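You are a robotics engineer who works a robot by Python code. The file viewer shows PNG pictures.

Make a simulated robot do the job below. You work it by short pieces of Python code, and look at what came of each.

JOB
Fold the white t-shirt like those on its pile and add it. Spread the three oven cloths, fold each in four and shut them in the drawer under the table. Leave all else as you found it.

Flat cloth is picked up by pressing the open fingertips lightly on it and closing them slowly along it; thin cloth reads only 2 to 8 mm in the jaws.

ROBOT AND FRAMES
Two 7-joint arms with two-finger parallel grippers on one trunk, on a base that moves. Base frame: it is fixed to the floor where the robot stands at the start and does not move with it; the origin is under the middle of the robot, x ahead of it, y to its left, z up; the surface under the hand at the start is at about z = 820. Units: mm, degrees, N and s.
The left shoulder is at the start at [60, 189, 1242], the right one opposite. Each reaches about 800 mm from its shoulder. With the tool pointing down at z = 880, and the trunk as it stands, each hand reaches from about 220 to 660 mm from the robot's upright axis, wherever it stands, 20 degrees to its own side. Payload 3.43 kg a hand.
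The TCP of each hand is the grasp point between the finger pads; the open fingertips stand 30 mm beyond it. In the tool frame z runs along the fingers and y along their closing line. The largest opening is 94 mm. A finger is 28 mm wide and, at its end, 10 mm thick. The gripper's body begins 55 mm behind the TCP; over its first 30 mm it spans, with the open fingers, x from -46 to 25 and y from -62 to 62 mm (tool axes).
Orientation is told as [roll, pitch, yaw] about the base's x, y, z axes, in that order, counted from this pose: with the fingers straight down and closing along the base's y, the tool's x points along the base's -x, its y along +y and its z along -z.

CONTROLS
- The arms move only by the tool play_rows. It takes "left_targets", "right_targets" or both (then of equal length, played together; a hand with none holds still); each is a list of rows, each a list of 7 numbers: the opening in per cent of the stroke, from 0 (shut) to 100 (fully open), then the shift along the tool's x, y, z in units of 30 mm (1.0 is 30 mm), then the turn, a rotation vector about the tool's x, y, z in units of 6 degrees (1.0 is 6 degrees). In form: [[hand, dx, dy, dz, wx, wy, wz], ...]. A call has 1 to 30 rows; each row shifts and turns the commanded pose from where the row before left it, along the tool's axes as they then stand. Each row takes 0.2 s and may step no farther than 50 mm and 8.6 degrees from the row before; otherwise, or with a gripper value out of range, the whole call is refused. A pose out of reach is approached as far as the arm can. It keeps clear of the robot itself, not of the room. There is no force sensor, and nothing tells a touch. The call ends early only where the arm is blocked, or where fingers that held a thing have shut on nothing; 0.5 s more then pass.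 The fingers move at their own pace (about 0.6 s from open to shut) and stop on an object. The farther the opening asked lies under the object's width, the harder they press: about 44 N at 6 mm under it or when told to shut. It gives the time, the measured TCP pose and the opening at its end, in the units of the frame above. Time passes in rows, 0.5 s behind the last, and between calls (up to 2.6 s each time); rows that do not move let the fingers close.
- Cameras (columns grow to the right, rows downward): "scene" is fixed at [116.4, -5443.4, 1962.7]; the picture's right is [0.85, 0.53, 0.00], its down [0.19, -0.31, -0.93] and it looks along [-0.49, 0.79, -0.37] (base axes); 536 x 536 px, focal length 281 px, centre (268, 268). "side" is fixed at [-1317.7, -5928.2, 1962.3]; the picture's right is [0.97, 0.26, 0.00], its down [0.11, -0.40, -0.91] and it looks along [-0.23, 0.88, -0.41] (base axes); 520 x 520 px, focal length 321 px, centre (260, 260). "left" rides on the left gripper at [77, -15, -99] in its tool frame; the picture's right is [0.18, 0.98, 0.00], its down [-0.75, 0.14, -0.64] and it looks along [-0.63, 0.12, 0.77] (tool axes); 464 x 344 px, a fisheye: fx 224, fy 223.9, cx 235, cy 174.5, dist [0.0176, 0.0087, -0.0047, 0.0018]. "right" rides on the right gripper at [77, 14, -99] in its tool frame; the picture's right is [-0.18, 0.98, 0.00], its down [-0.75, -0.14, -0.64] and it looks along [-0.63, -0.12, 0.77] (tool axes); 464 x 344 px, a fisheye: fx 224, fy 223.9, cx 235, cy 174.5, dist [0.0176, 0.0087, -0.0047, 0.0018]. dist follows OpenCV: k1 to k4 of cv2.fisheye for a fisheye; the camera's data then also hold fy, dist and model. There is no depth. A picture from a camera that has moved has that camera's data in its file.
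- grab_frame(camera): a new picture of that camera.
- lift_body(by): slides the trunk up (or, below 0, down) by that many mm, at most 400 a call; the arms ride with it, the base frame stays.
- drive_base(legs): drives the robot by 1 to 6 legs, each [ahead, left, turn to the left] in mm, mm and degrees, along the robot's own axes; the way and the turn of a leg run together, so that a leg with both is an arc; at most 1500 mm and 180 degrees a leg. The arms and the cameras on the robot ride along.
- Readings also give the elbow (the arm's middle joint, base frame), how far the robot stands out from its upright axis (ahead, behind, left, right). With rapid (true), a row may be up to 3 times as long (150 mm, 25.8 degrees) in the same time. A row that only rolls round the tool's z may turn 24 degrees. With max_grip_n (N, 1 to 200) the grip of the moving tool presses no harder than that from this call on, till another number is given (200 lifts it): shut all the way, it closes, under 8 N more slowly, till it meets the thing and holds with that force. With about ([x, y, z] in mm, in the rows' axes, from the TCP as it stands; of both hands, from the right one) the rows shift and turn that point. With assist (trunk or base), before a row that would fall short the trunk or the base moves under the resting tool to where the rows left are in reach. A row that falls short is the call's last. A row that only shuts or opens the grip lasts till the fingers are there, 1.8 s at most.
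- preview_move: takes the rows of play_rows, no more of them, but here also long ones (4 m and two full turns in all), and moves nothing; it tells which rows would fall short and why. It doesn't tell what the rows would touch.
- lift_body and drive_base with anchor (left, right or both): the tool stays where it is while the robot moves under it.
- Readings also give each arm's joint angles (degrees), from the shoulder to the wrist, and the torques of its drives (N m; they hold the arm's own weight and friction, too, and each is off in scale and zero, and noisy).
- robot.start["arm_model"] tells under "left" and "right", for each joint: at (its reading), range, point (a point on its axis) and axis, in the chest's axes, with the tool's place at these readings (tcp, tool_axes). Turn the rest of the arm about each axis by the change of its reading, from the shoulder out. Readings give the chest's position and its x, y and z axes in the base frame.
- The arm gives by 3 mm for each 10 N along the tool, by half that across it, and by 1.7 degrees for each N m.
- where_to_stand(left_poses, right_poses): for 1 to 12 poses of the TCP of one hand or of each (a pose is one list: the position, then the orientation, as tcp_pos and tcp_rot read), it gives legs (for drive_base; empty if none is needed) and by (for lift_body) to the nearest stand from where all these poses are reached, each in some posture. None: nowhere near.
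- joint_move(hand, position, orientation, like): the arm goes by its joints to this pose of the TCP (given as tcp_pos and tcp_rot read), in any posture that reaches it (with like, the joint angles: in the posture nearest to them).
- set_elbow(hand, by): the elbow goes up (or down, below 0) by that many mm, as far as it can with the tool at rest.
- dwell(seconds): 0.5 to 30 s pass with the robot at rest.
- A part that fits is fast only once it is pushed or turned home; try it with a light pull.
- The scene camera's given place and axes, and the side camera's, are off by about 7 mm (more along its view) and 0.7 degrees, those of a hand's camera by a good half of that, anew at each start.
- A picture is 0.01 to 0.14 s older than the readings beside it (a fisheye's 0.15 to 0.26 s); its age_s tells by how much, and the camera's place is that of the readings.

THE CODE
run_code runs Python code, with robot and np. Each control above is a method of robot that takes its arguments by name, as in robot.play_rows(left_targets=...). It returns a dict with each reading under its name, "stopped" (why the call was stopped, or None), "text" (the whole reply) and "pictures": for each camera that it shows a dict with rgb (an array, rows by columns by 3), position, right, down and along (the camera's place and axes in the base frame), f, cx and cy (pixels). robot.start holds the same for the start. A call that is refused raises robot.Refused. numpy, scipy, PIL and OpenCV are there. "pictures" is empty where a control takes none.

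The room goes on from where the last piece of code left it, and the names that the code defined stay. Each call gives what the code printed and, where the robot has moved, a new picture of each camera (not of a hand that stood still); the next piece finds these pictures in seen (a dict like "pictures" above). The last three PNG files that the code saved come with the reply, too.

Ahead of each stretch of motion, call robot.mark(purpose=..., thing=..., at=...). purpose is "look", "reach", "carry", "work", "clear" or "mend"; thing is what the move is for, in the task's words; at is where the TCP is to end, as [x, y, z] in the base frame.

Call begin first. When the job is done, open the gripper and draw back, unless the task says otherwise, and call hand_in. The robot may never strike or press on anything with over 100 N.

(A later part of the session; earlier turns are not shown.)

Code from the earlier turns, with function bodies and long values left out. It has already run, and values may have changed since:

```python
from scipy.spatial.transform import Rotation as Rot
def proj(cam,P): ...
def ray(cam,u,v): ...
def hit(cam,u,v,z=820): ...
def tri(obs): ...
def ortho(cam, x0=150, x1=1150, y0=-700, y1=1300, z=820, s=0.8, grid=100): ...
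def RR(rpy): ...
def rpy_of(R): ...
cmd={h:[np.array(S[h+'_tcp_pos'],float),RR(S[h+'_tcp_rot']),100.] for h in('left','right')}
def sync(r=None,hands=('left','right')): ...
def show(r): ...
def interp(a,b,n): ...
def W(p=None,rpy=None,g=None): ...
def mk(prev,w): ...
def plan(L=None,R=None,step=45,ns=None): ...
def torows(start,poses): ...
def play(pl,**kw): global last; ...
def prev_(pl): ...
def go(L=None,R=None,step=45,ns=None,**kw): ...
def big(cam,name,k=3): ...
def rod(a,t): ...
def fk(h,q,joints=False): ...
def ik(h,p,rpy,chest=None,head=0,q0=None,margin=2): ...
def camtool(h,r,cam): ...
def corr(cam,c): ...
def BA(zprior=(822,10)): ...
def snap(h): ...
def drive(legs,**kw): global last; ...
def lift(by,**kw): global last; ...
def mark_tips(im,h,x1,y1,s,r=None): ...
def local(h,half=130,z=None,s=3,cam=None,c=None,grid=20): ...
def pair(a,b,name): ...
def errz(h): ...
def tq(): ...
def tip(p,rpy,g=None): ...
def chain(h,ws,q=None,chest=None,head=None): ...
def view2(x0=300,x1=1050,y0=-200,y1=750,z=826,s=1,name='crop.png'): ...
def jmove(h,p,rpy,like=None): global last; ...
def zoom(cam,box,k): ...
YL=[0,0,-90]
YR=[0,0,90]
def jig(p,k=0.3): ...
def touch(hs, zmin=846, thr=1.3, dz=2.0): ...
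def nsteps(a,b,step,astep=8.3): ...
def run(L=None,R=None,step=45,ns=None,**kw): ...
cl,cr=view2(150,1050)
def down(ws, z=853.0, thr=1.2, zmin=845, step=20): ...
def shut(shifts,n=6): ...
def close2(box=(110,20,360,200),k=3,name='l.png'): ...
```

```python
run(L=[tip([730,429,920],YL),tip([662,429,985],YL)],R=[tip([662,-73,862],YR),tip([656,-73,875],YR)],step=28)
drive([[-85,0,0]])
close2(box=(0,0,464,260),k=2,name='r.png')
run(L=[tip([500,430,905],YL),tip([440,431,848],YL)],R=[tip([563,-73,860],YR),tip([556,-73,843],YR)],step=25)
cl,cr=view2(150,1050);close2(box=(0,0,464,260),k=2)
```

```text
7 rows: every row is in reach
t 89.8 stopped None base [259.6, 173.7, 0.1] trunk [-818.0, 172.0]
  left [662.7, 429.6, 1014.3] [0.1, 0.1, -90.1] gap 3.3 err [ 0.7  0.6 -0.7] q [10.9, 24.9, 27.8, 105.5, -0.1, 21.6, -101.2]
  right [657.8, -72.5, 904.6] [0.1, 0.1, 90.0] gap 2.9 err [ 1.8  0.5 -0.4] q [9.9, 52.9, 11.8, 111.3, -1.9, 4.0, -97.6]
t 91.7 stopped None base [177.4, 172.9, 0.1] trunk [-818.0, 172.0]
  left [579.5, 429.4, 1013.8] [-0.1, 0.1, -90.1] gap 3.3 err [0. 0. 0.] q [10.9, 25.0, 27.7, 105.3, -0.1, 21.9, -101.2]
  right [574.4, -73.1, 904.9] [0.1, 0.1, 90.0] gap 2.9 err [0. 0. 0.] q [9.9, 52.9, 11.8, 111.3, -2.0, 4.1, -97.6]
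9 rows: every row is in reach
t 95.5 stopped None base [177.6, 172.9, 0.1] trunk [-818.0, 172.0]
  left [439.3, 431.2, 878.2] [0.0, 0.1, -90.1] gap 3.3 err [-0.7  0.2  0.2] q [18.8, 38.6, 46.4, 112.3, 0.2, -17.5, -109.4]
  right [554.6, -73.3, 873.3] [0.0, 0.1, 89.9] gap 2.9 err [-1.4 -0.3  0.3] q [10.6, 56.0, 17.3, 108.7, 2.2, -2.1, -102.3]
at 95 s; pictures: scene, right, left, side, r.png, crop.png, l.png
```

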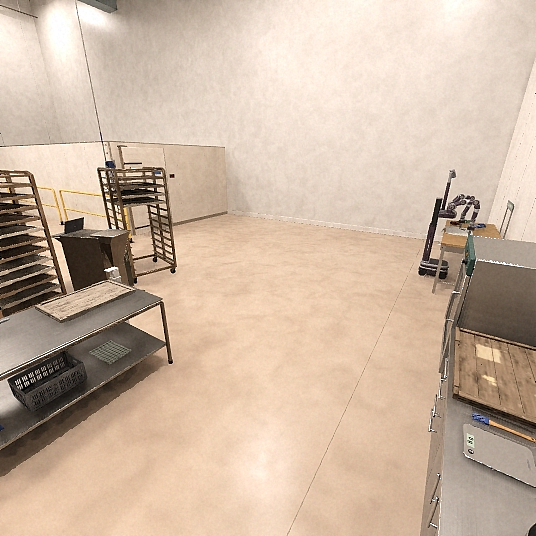

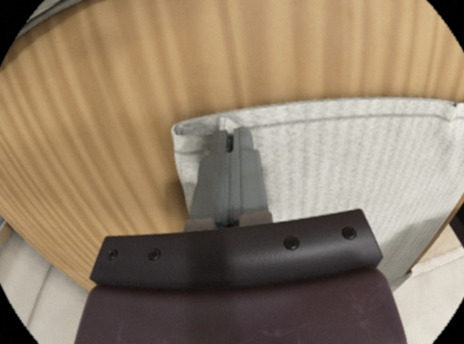

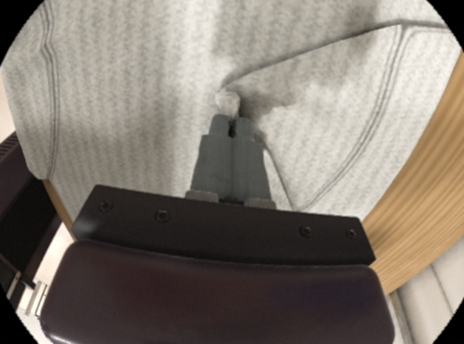

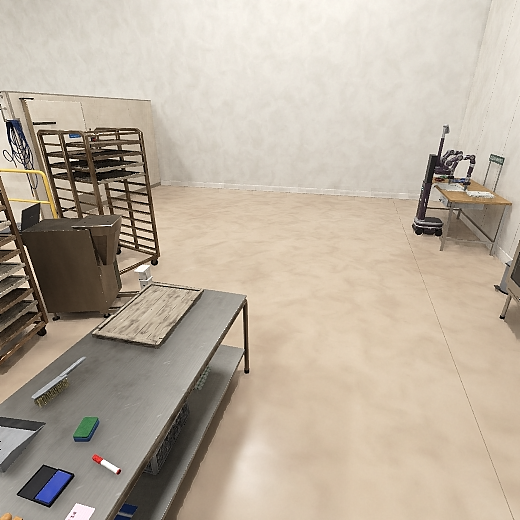

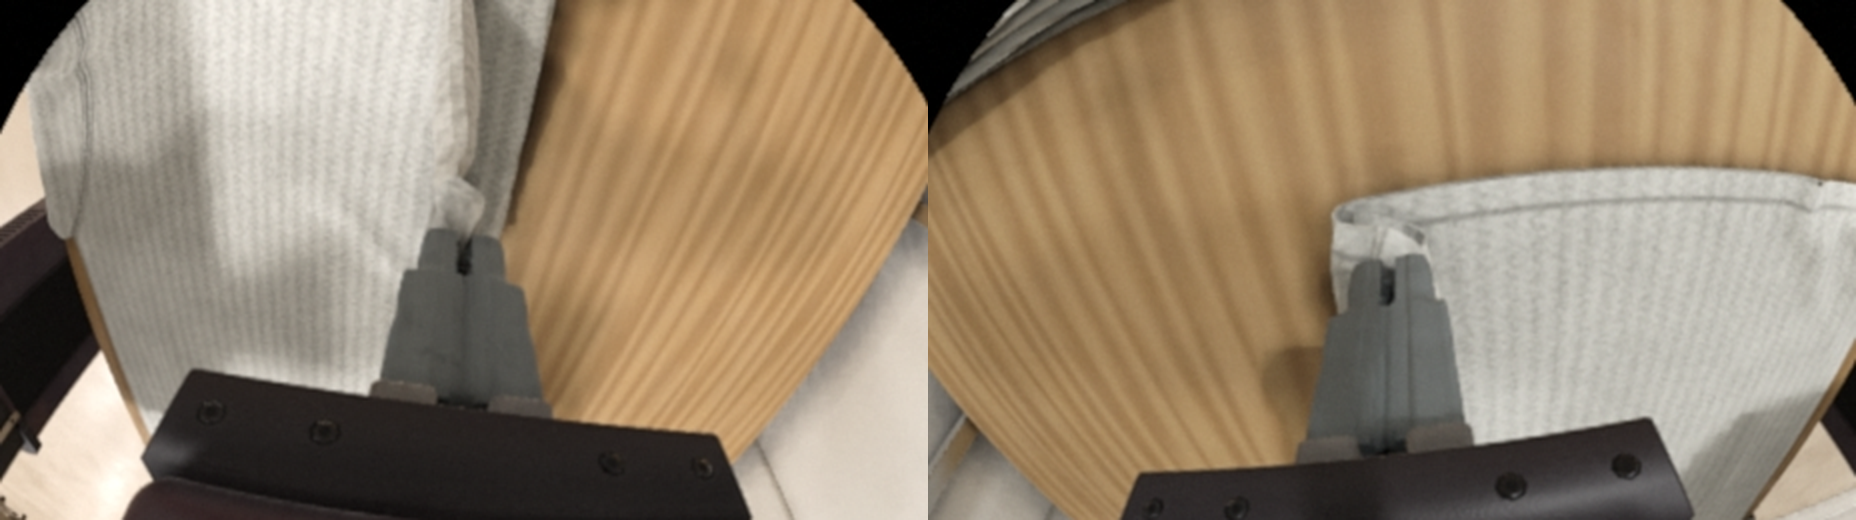

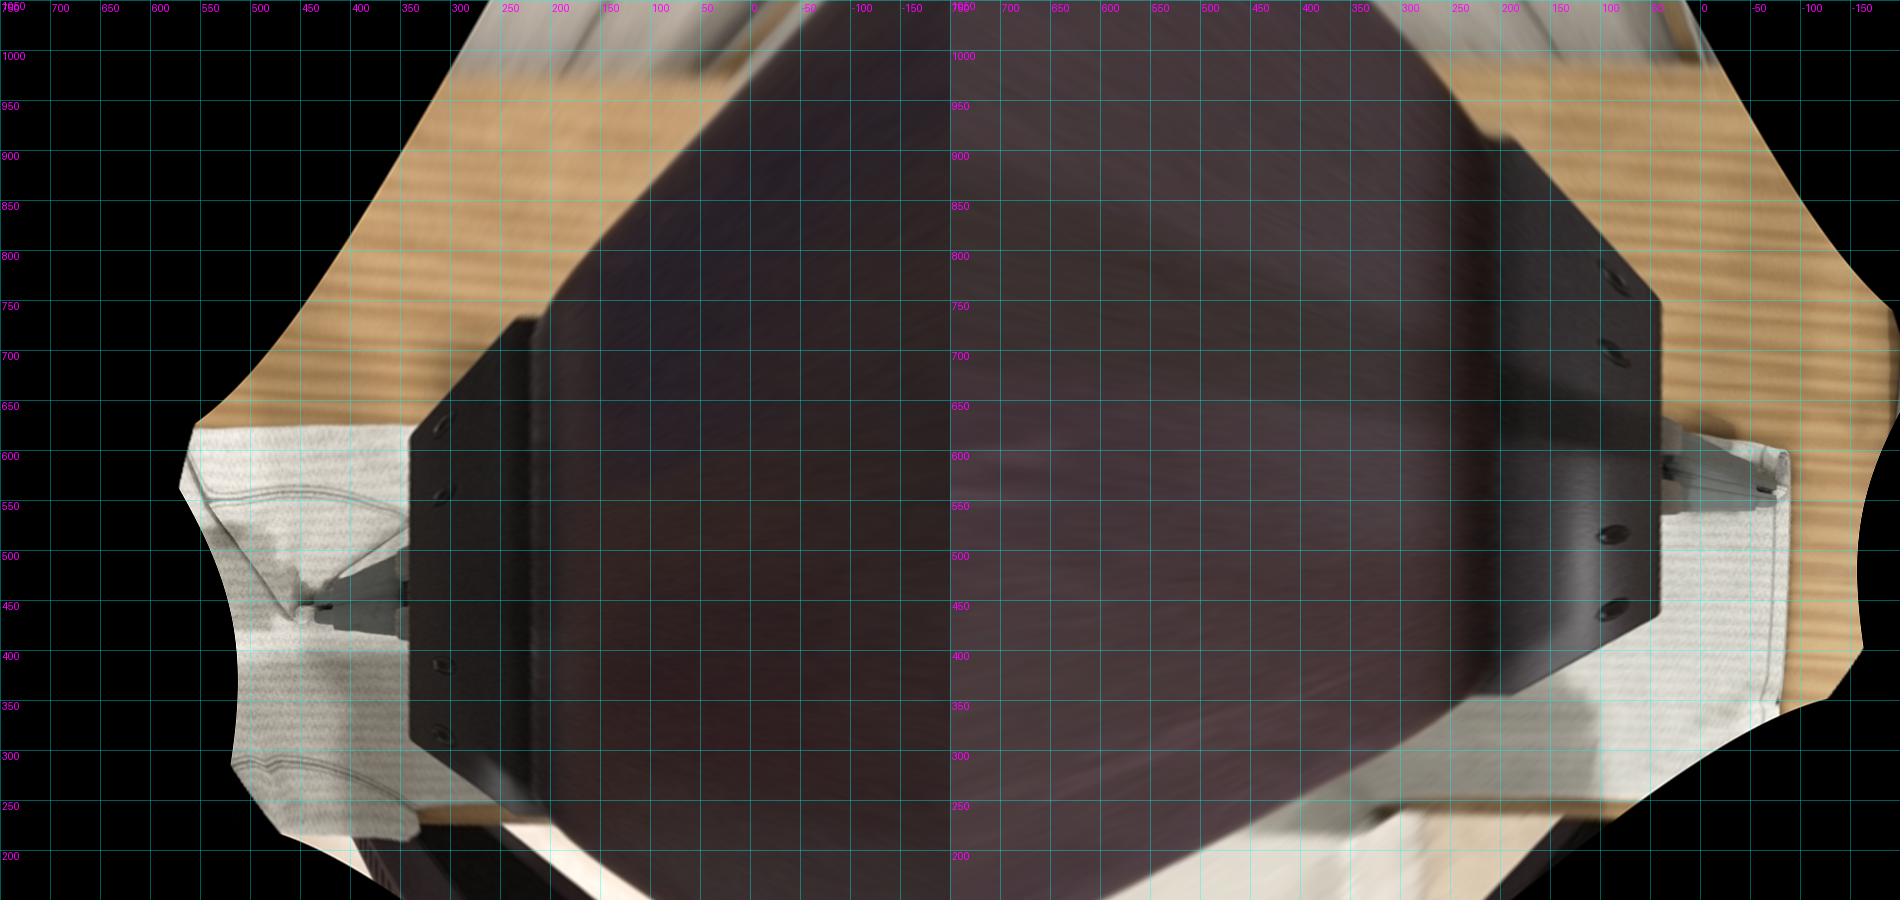

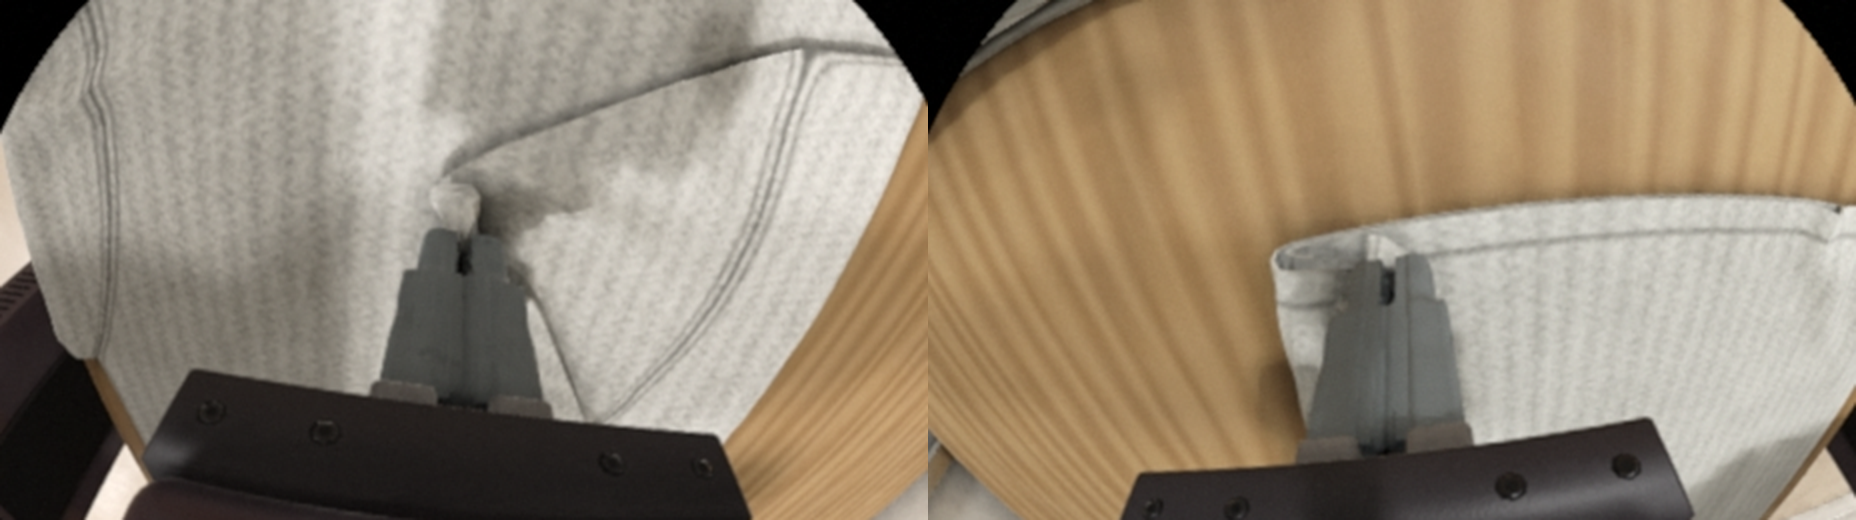

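```python
run(L=[tip([428,431,842],YL),tip([417,431,844],YL,32),tip([415,431,900],YL)],R=[tip([572,-73,848],YR),tip([561,-73,846],YR,32),tip([560,-73,900],YR)],step=[10,10,30],ns=[0,3,0])
robot.mark(purpose='reach',thing='white t-shirt, to slide it onto the table',at=[585,500,900])
run(L=[W([560,530,1000],YL)],R=[W([580,-70,980],YR)])
cl,cr=view2(150,1050);close2(box=(0,0,464,260),k=2)
```

```text
7 rows: every row is in reach
t 97.4 stopped None base [177.6, 172.9, 0.1] trunk [-814.0, 176.0]
  left [414.5, 431.3, 929.7] [-0.2, 0.0, -90.1] gap 30.2 err [-0.5  0.3 -0.3] q [21.3, 24.9, 44.4, 126.0, 0.1, -15.2, -111.9]
  right [559.1, -72.9, 930.1] [0.1, 0.0, 90.0] gap 29.9 err [-0.9  0.1  0.1] q [10.4, 43.5, 16.4, 114.9, -0.3, 5.1, -99.8]
5 rows: every row is in reach
t 99.1 stopped None base [177.6, 172.9, 0.1] trunk [-814.0, 176.0]
  left [558.8, 530.3, 1000.6] [-0.3, 0.0, -90.1] gap 30.2 err [-1.2  0.3  0.6] q [27.4, 30.9, 23.5, 104.1, -0.3, 21.7, -117.5]
  right [577.9, -69.8, 981.0] [0.0, 0.0, 90.0] gap 29.9 err [-2.1  0.2  1. ] q [9.3, 38.2, 13.0, 115.1, -0.1, 13.6, -98.9]
at 99 s; pictures: scene, right, left, side, crop.png, l.png
```

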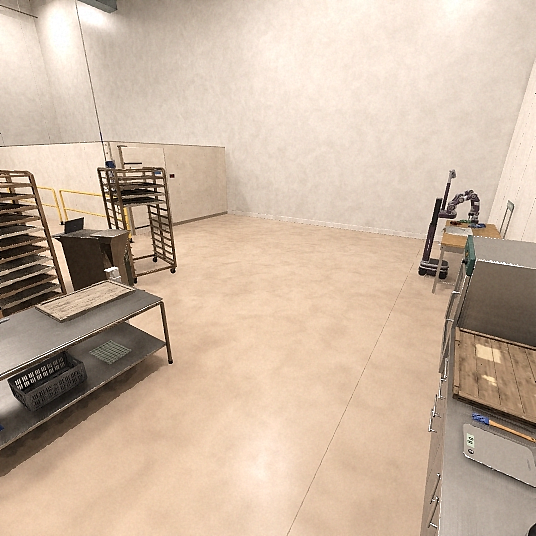

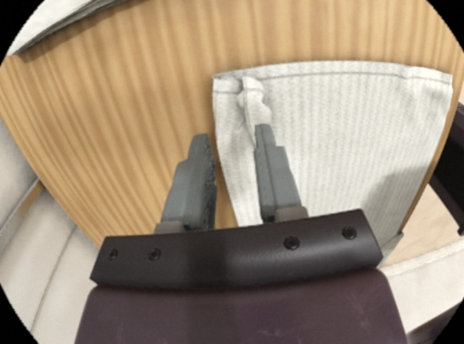

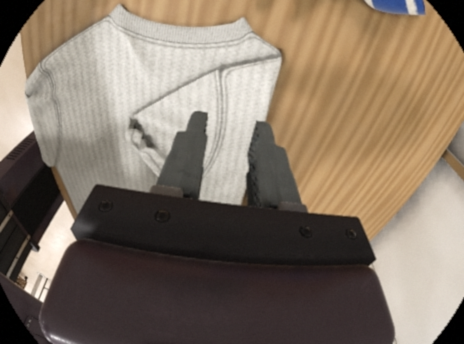

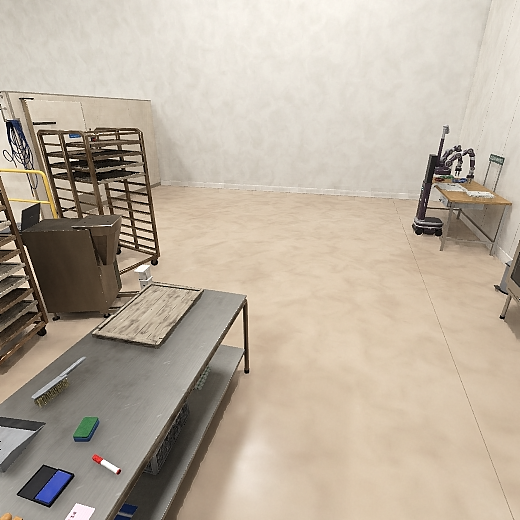

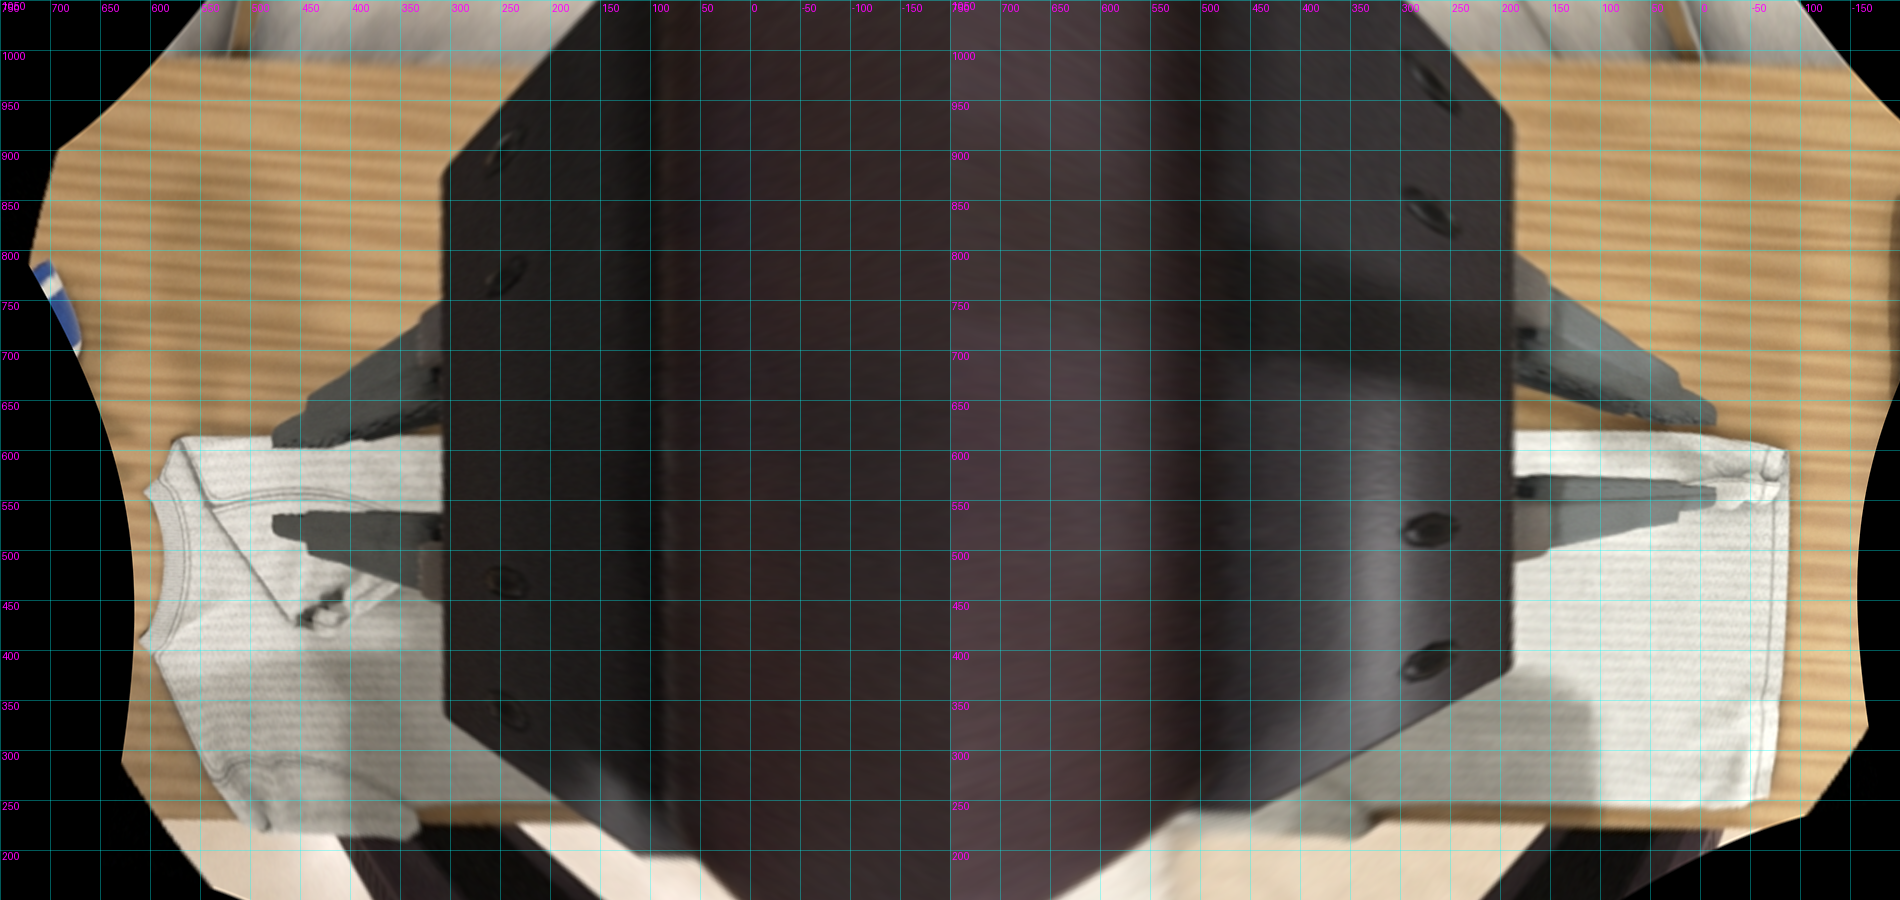

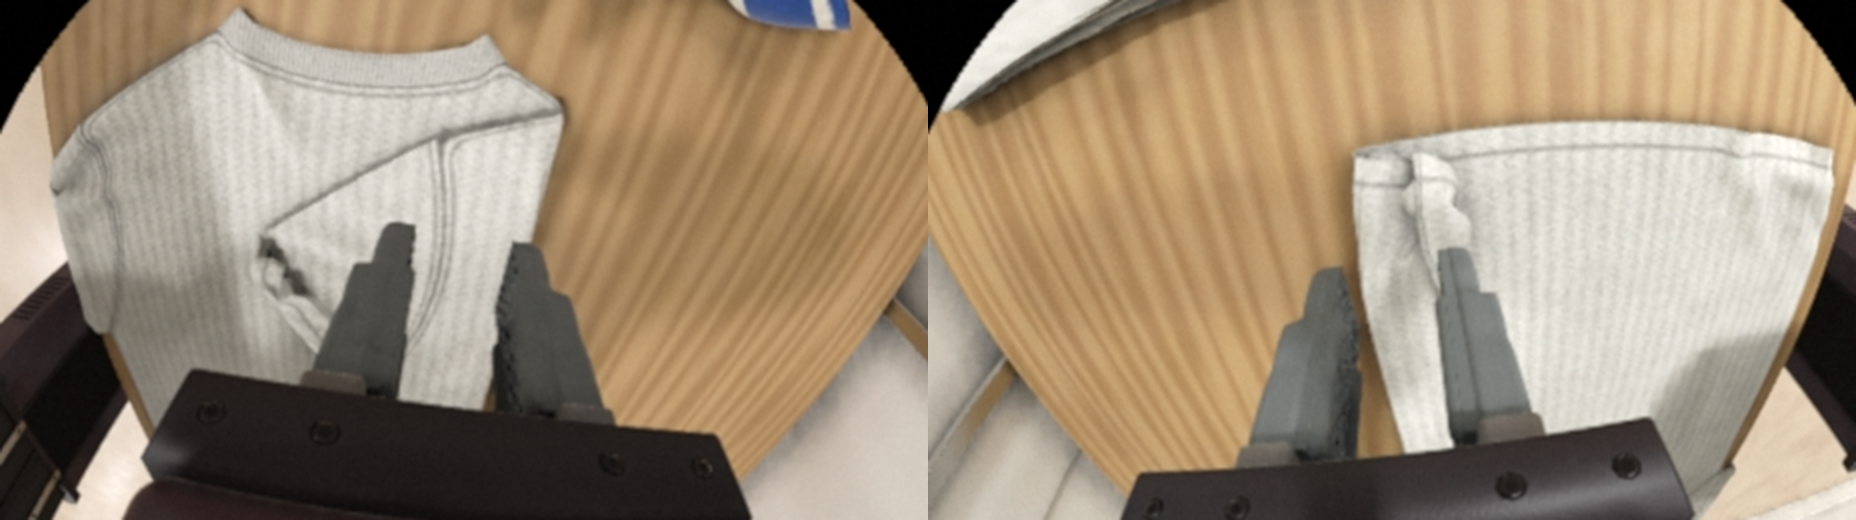

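```python
robot.mark(purpose='work',thing='white t-shirt, slide near sleeve onto the table',at=[670,455,857])
down({'left':([545,455],YL,32),'right':([565,30],YR,32)},z=855.5,step=35)
run(L=[W([675,456,cmd['left'][0][2]])],R=[W([695,29,cmd['right'][0][2]])],step=18)
robot.mark(purpose='reach',thing='white t-shirt, near sleeve and hem corner',at=[260,440,900])
run(L=[W([675,456,900]),W([500,520,1080],[0,0,-60])],R=[W([695,29,900]),W([560,-80,1010],YR)])
cl,cr=view2(150,1050);close2(box=(0,0,464,260),k=2)
```

```text
t 100.8 stopped None base [177.6, 172.9, 0.1] trunk [-817.0, 173.0]
  left [543.7, 455.6, 857.0] [-0.1, 0.0, -90.1] gap 30.2 err [-1.3  0.6  1.5] q [16.7, 49.4, 33.7, 96.2, -0.3, 0.8, -106.9]
  right [563.3, 30.5, 858.0] [0.0, 0.0, 90.0] gap 29.9 err [-1.7  0.5  2.5] q [-7.8, 54.6, 24.0, 101.4, 4.7, 0.0, -86.5]
t 101.5 stopped None base [177.6, 172.9, 0.1] trunk [-817.0, 173.0]
  left [543.7, 455.4, 856.5] [0.0, 0.0, -90.1] gap 30.2 err [-1.3  0.4  3.5] q [16.7, 47.6, 37.2, 93.7, -0.2, 1.4, -106.9]
  right [563.3, 30.5, 858.1] [0.1, 0.0, 90.0] gap 29.9 err [-1.7  0.5  2.6] q [-7.8, 54.6, 24.1, 101.2, 4.7, 0.2, -86.5]
8 rows: every row is in reach
t 103.6 stopped None base [177.6, 172.9, 0.1] trunk [-817.0, 173.0]
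  left [672.7, 455.9, 857.1] [-0.2, 0.0, -90.1] gap 30.2 err [-2.3 -0.1  4.1] q [11.9, 63.0, 22.7, 69.7, 0.0, 24.7, -102.3]
  right [692.0, 29.2, 859.5] [0.2, -0.1, 90.0] gap 29.9 err [-3.   0.2  4. ] q [-5.3, 68.9, 10.9, 75.3, 0.4, 25.0, -84.7]
8 rows: every row is in reach
t 106.4 stopped None base [177.6, 172.9, 0.1] trunk [-817.0, 173.0]
  left [496.7, 519.6, 1080.4] [0.1, 0.1, -60.0] gap 30.2 err [-3.3 -0.4  0.4] q [31.1, 8.8, 27.3, 116.2, -0.2, 27.5, -91.2]
  right [557.7, -80.3, 1010.3] [0.1, 0.1, 90.0] gap 29.9 err [-2.3 -0.3  0.3] q [11.7, 28.1, 19.5, 116.4, -0.2, 16.1, -101.2]
at 106 s; pictures: scene, right, left, side, crop.png, l.png
```

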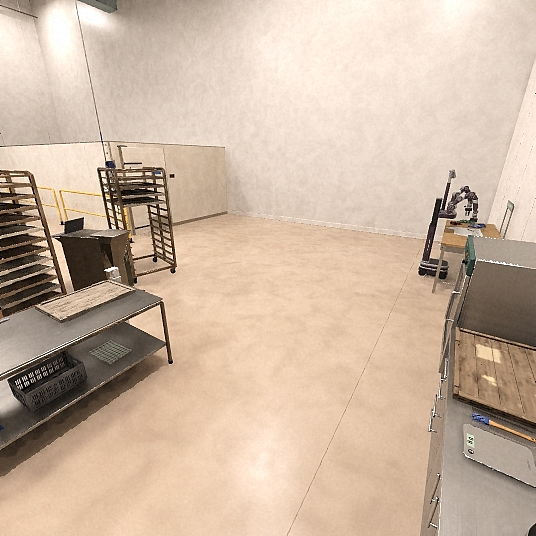

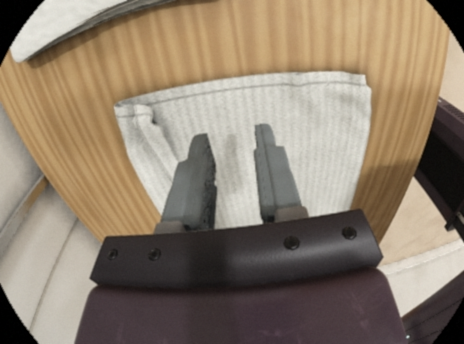

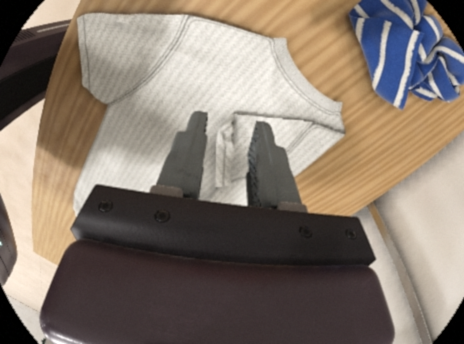

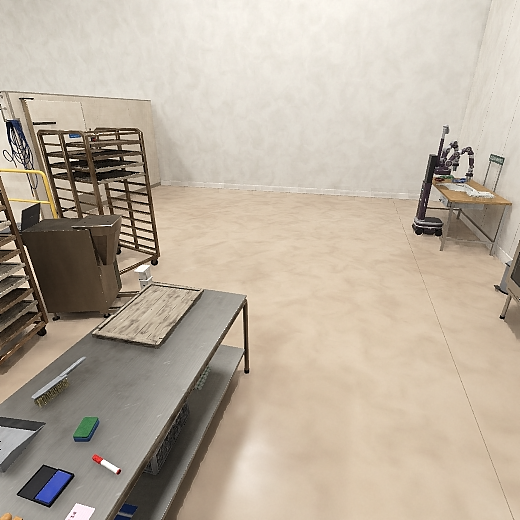

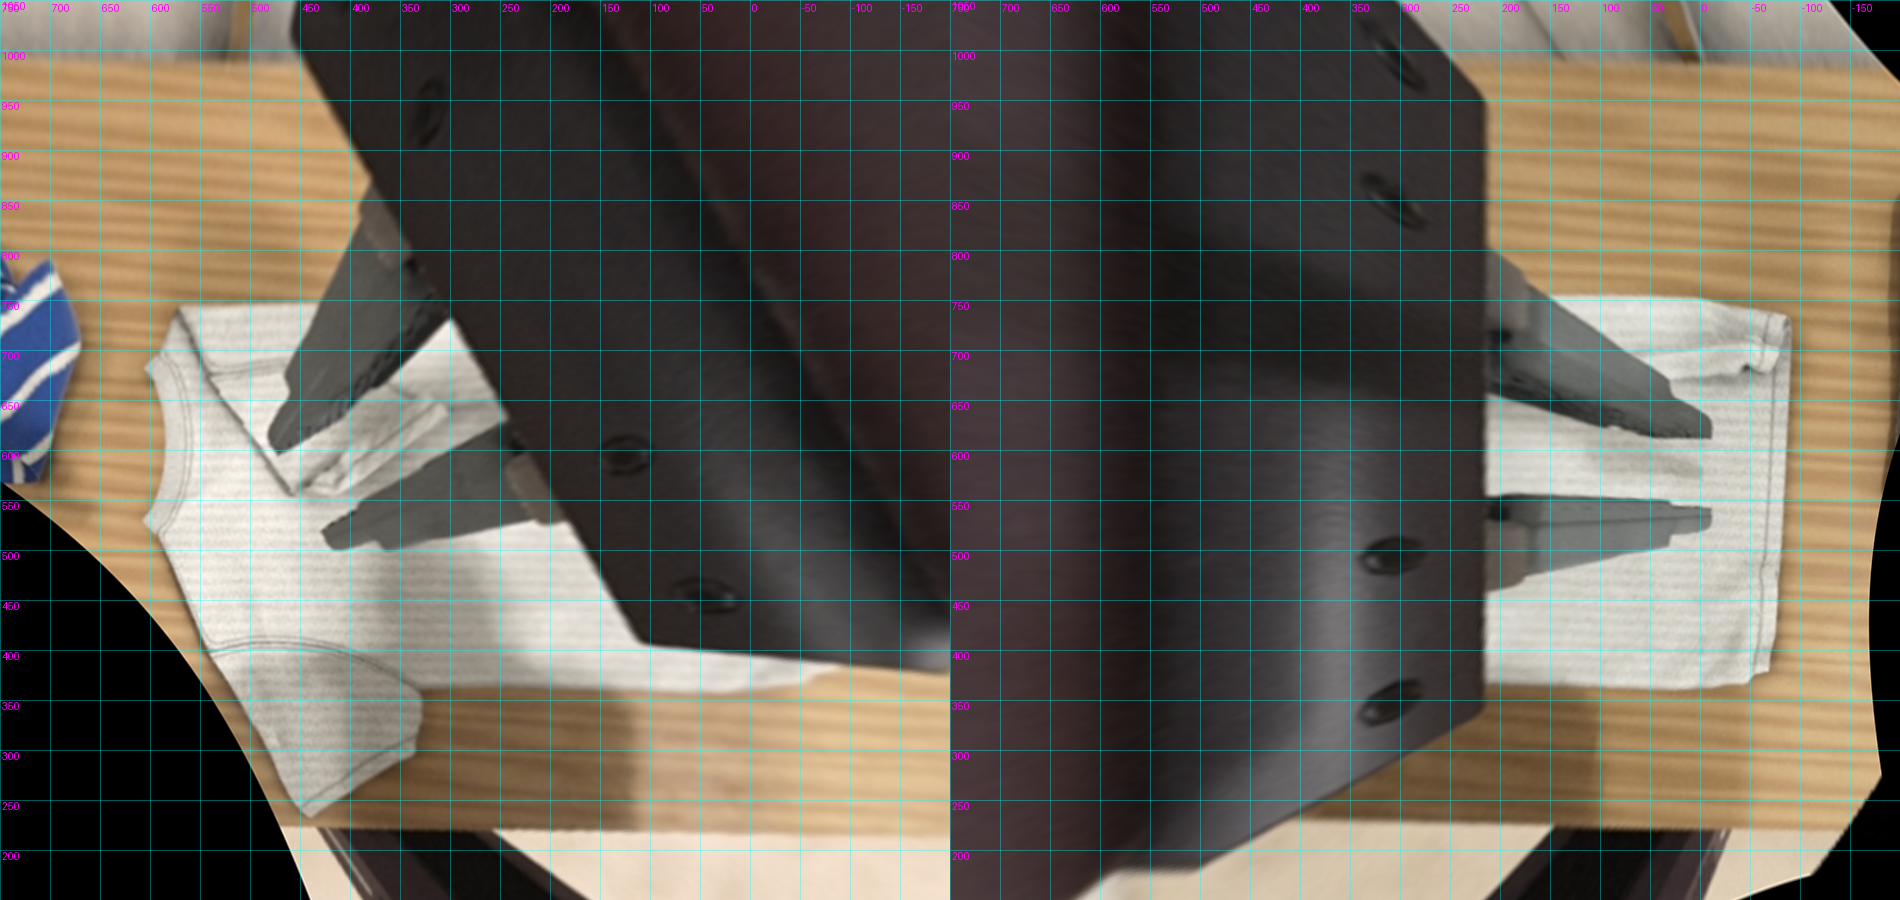

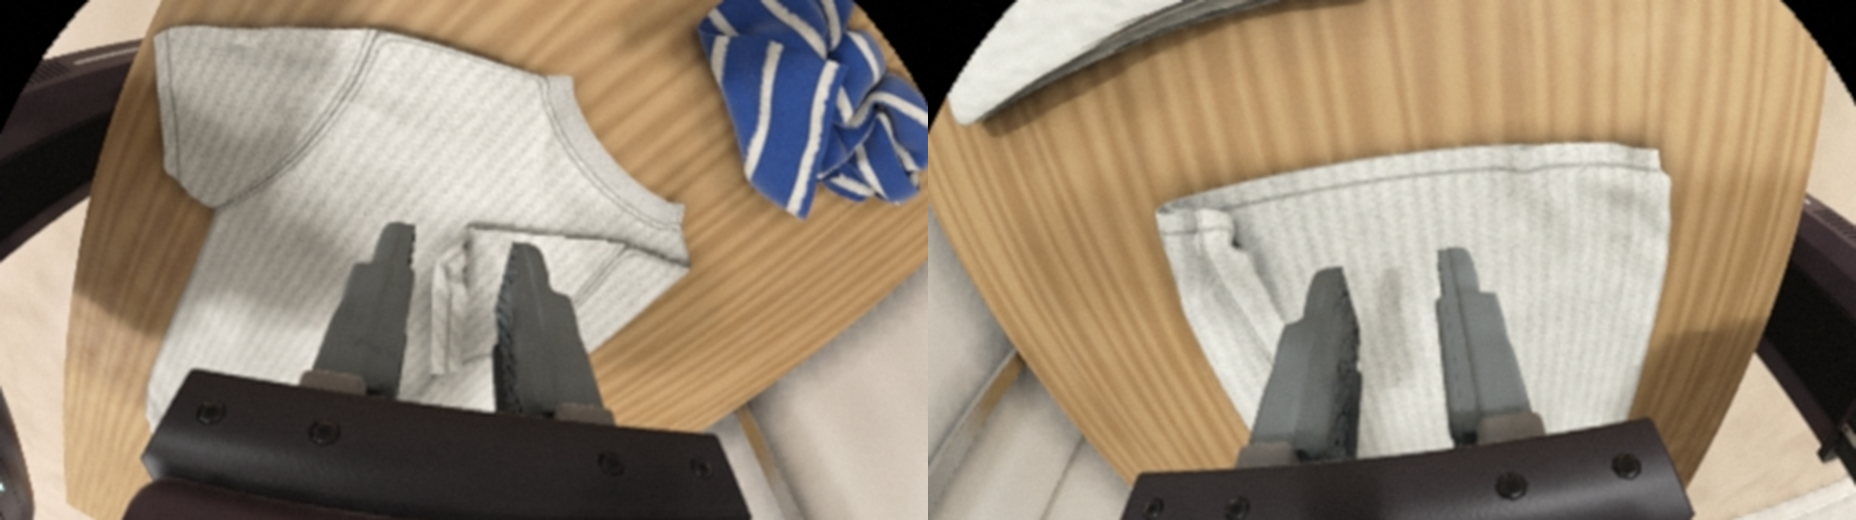

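```python
drive([[-55,-95,0]])
run(L=[W([264,438,912],YL,30)],R=[W([398,-50,912],YR,30)])
pair(local('left',100,824,4),local('right',100,824,4),'crop.png')
```

```text
t 108.0 stopped None base [120.8, 75.8, 0.2] trunk [-817.0, 173.0]
  left [439.5, 423.3, 1081.4] [0.1, 0.0, -59.9] gap 30.2 err [0. 0. 0.] q [31.3, 8.8, 27.2, 116.2, 0.2, 27.8, -91.7]
  right [500.3, -176.9, 1010.3] [0.0, 0.0, 90.0] gap 29.9 err [0. 0. 0.] q [11.8, 28.0, 19.5, 116.5, -0.1, 16.0, -101.3]
6 rows: every row is in reach
t 110.9 stopped None base [120.9, 76.0, 0.2] trunk [-817.0, 173.0]
  left [266.2, 439.1, 911.0] [-0.1, 0.0, -89.9] gap 27.3 err [ 2.2  1.1 -1. ] q [63.5, 25.5, 51.3, 118.8, 0.3, -15.6, -154.1]
  right [399.8, -48.5, 911.2] [0.1, 0.0, 89.9] gap 29.9 err [ 1.8  1.5 -0.8] q [-15.6, 34.9, 36.8, 121.4, -0.4, -13.0, -73.6]
at 111 s; pictures: scene, right, left, side, crop.png
```

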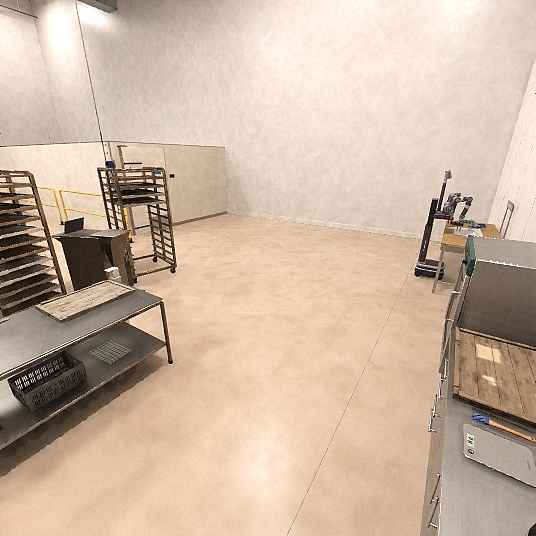

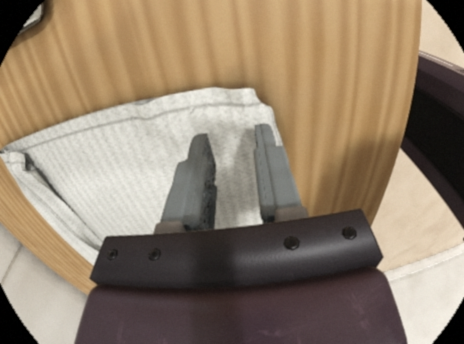

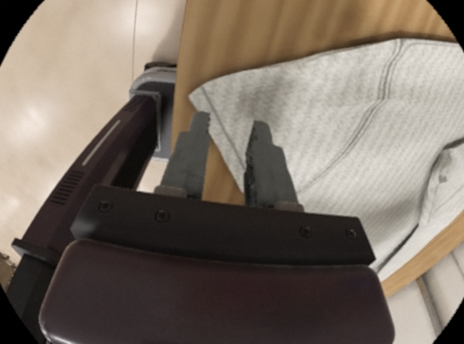

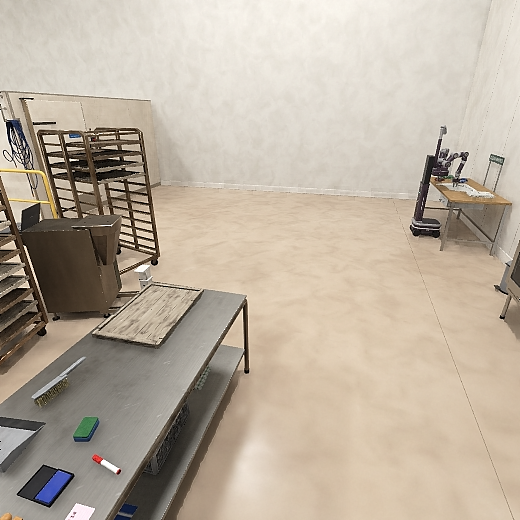

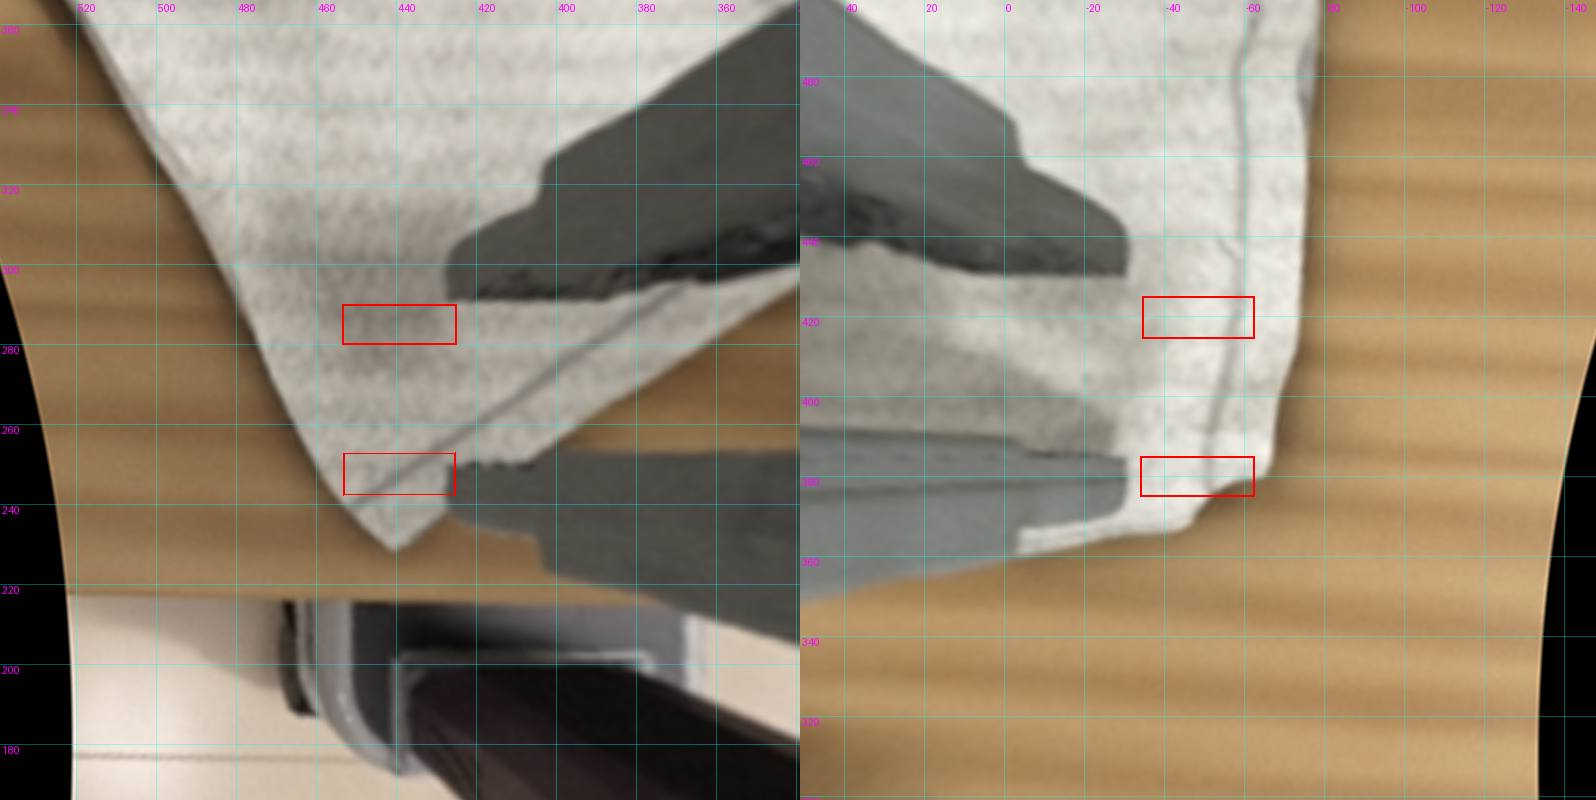

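```python
down({'left':([256,439],YL,30),'right':([388,-43],YR,30)},z=853)
shut({'left':[11,0],'right':[12,0]})
robot.mark(purpose='work',thing='white t-shirt, fold near side',at=[670,437,872])
r=go(L=[W([300,439,895])],R=[W([410,-43,872])],step=18)
assert min(r['left_finger_gap'],r['right_finger_gap'])>1.5
run(L=[tip([450,438,1005],YL),tip([495,438,1000],YL),tip([668,436,846],YL)],R=[tip([452,-44,876],YR),tip([475,-45,876],YR),tip([516,-46,845],YR)],step=28)
cl,cr=view2(150,1050);close2(box=(0,0,464,260),k=2)
```

```text
t 112.5 stopped None base [120.9, 76.0, 0.2] trunk [-817.0, 173.0]
  left [257.7, 440.0, 853.7] [0.0, -0.1, -90.0] gap 27.3 err [1.7 1.  0.7] q [65.9, 37.4, 55.5, 108.1, 0.0, -20.9, -156.2]
  right [389.7, -41.4, 854.6] [0.2, 0.0, 89.9] gap 26.9 err [1.7 1.6 1.6] q [-18.2, 45.7, 40.9, 112.7, -0.2, -19.1, -71.2]
t 114.2 stopped None base [120.9, 75.9, 0.2] trunk [-817.0, 173.0]
  left [268.0, 439.6, 853.6] [-0.2, -0.3, -89.9] gap 0.0 err [1.  0.6 0.9] q [62.9, 37.6, 54.8, 107.6, 0.3, -19.7, -153.4]
  right [400.3, -41.6, 854.9] [0.1, 0.0, 90.2] gap 3.5 err [0.3 1.4 2.2] q [-17.3, 45.9, 39.8, 111.5, -0.3, -17.2, -72.4]
t 115.3 stopped None base [120.9, 75.9, 0.2] trunk [-817.0, 173.0]
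  left [302.5, 439.6, 894.7] [-0.2, -0.2, -89.9] gap 0.0 err [ 2.5  0.6 -0.3] q [54.8, 29.5, 50.6, 113.4, -0.1, -13.3, -144.9]
  right [412.0, -42.2, 871.7] [-0.1, 0.0, 90.1] gap 3.5 err [ 2.   0.8 -0.3] q [-16.4, 42.8, 38.2, 113.2, -0.1, -14.4, -73.2]
Traceback (most recent call last):
  File "code34", line 6, in <module>
    assert min(r['left_finger_gap'],r['right_finger_gap'])>1.5
           ^^^^^^^^^^^^^^^^^^^^^^^^^^^^^^^^^^^^^^^^^^^^^^^^^^^
AssertionError
at 115 s; pictures: scene, right, left, side
```

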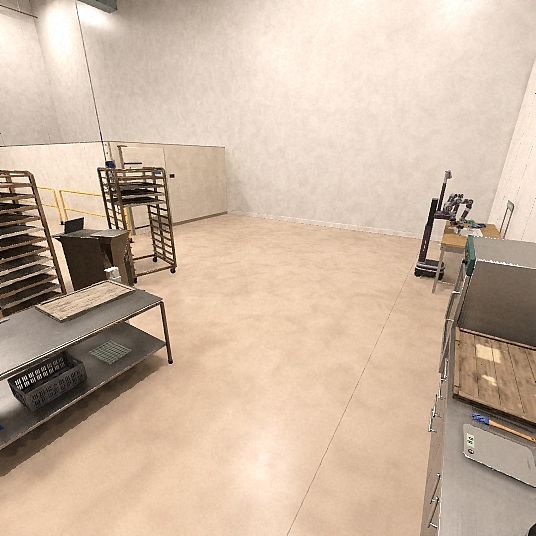

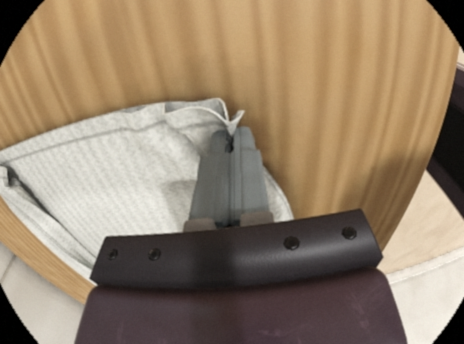

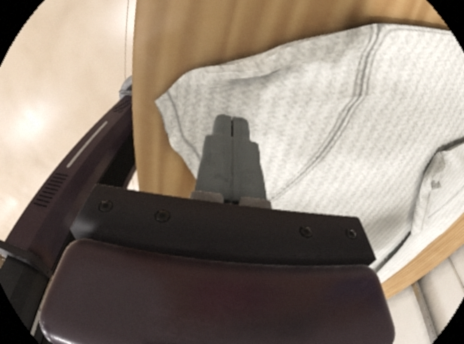

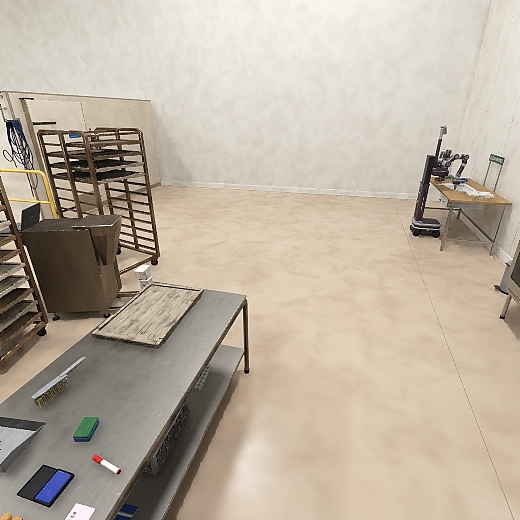

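```python
local('left',100,824,4,c=[280,440]).save('crop.png')
```

```text
at 115 s; pictures: crop.png
```

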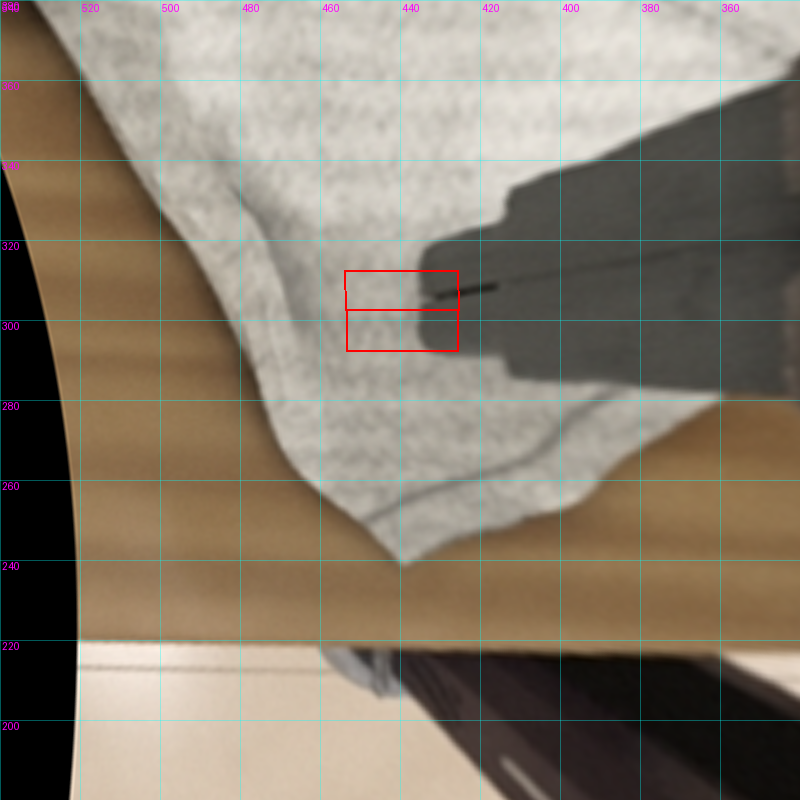

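```python
robot.mark(purpose='mend',thing='white t-shirt, near sleeve tip',at=[270,436,853])
go(L=[W([269,436,872],g=35),W([269,436,850.5])],step=[12,10])
r=shut({'left':[12,0]})
assert r['left_finger_gap']>1.5
robot.mark(purpose='work',thing='white t-shirt, fold near side',at=[660,437,872])
run(L=[tip([310,437,868],YL),tip([450,438,995],YL),tip([495,438,992],YL),tip([657,436,846],YL)],R=[tip([415,-43,848],YR),tip([452,-44,876],YR),tip([475,-45,876],YR),tip([516,-46,845],YR)],step=28)
cl,cr=view2(150,1050);close2(box=(0,0,464,260),k=2)
```

```text
t 117.2 stopped None base [120.9, 75.9, 0.2] trunk [-817.0, 173.0]
  left [271.0, 437.2, 853.7] [0.1, -0.1, -89.9] gap 33.0 err [2.  1.2 3.2] q [62.3, 37.4, 55.2, 107.5, -0.4, -20.1, -152.1]
  right [411.2, -42.8, 871.1] [-0.1, -0.1, 90.1] gap 3.5 err [ 1.2  0.2 -0.9] q [-16.4, 42.9, 38.3, 113.1, -0.1, -14.4, -73.2]
t 119.0 stopped None base [120.9, 76.0, 0.2] trunk [-817.0, 173.0]
  left [281.9, 436.5, 853.7] [-0.4, -0.1, -89.9] gap 2.5 err [0.9 0.5 3.5] q [58.9, 37.6, 54.6, 107.0, 0.7, -18.8, -149.8]
  right [410.9, -42.6, 871.3] [-0.1, 0.0, 90.1] gap 3.5 err [ 0.9  0.4 -0.7] q [-16.5, 42.9, 38.3, 113.2, -0.1, -14.4, -73.2]
19 rows: every row is in reach
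t 123.7 stopped None base [120.9, 76.0, 0.2] trunk [-817.0, 173.0]
  left [658.5, 435.8, 873.7] [-0.1, -0.3, -89.9] gap 2.5 err [ 1.5 -0.2 -2.3] q [19.4, 70.9, 13.9, 57.4, 0.5, 37.9, -110.0]
  right [518.0, -44.5, 873.7] [-0.1, 0.1, 90.1] gap 3.5 err [ 2.   1.5 -1.3] q [-11.0, 47.8, 30.6, 96.6, -0.7, 4.8, -78.1]
at 124 s; pictures: scene, right, left, side, crop.png, l.png
```

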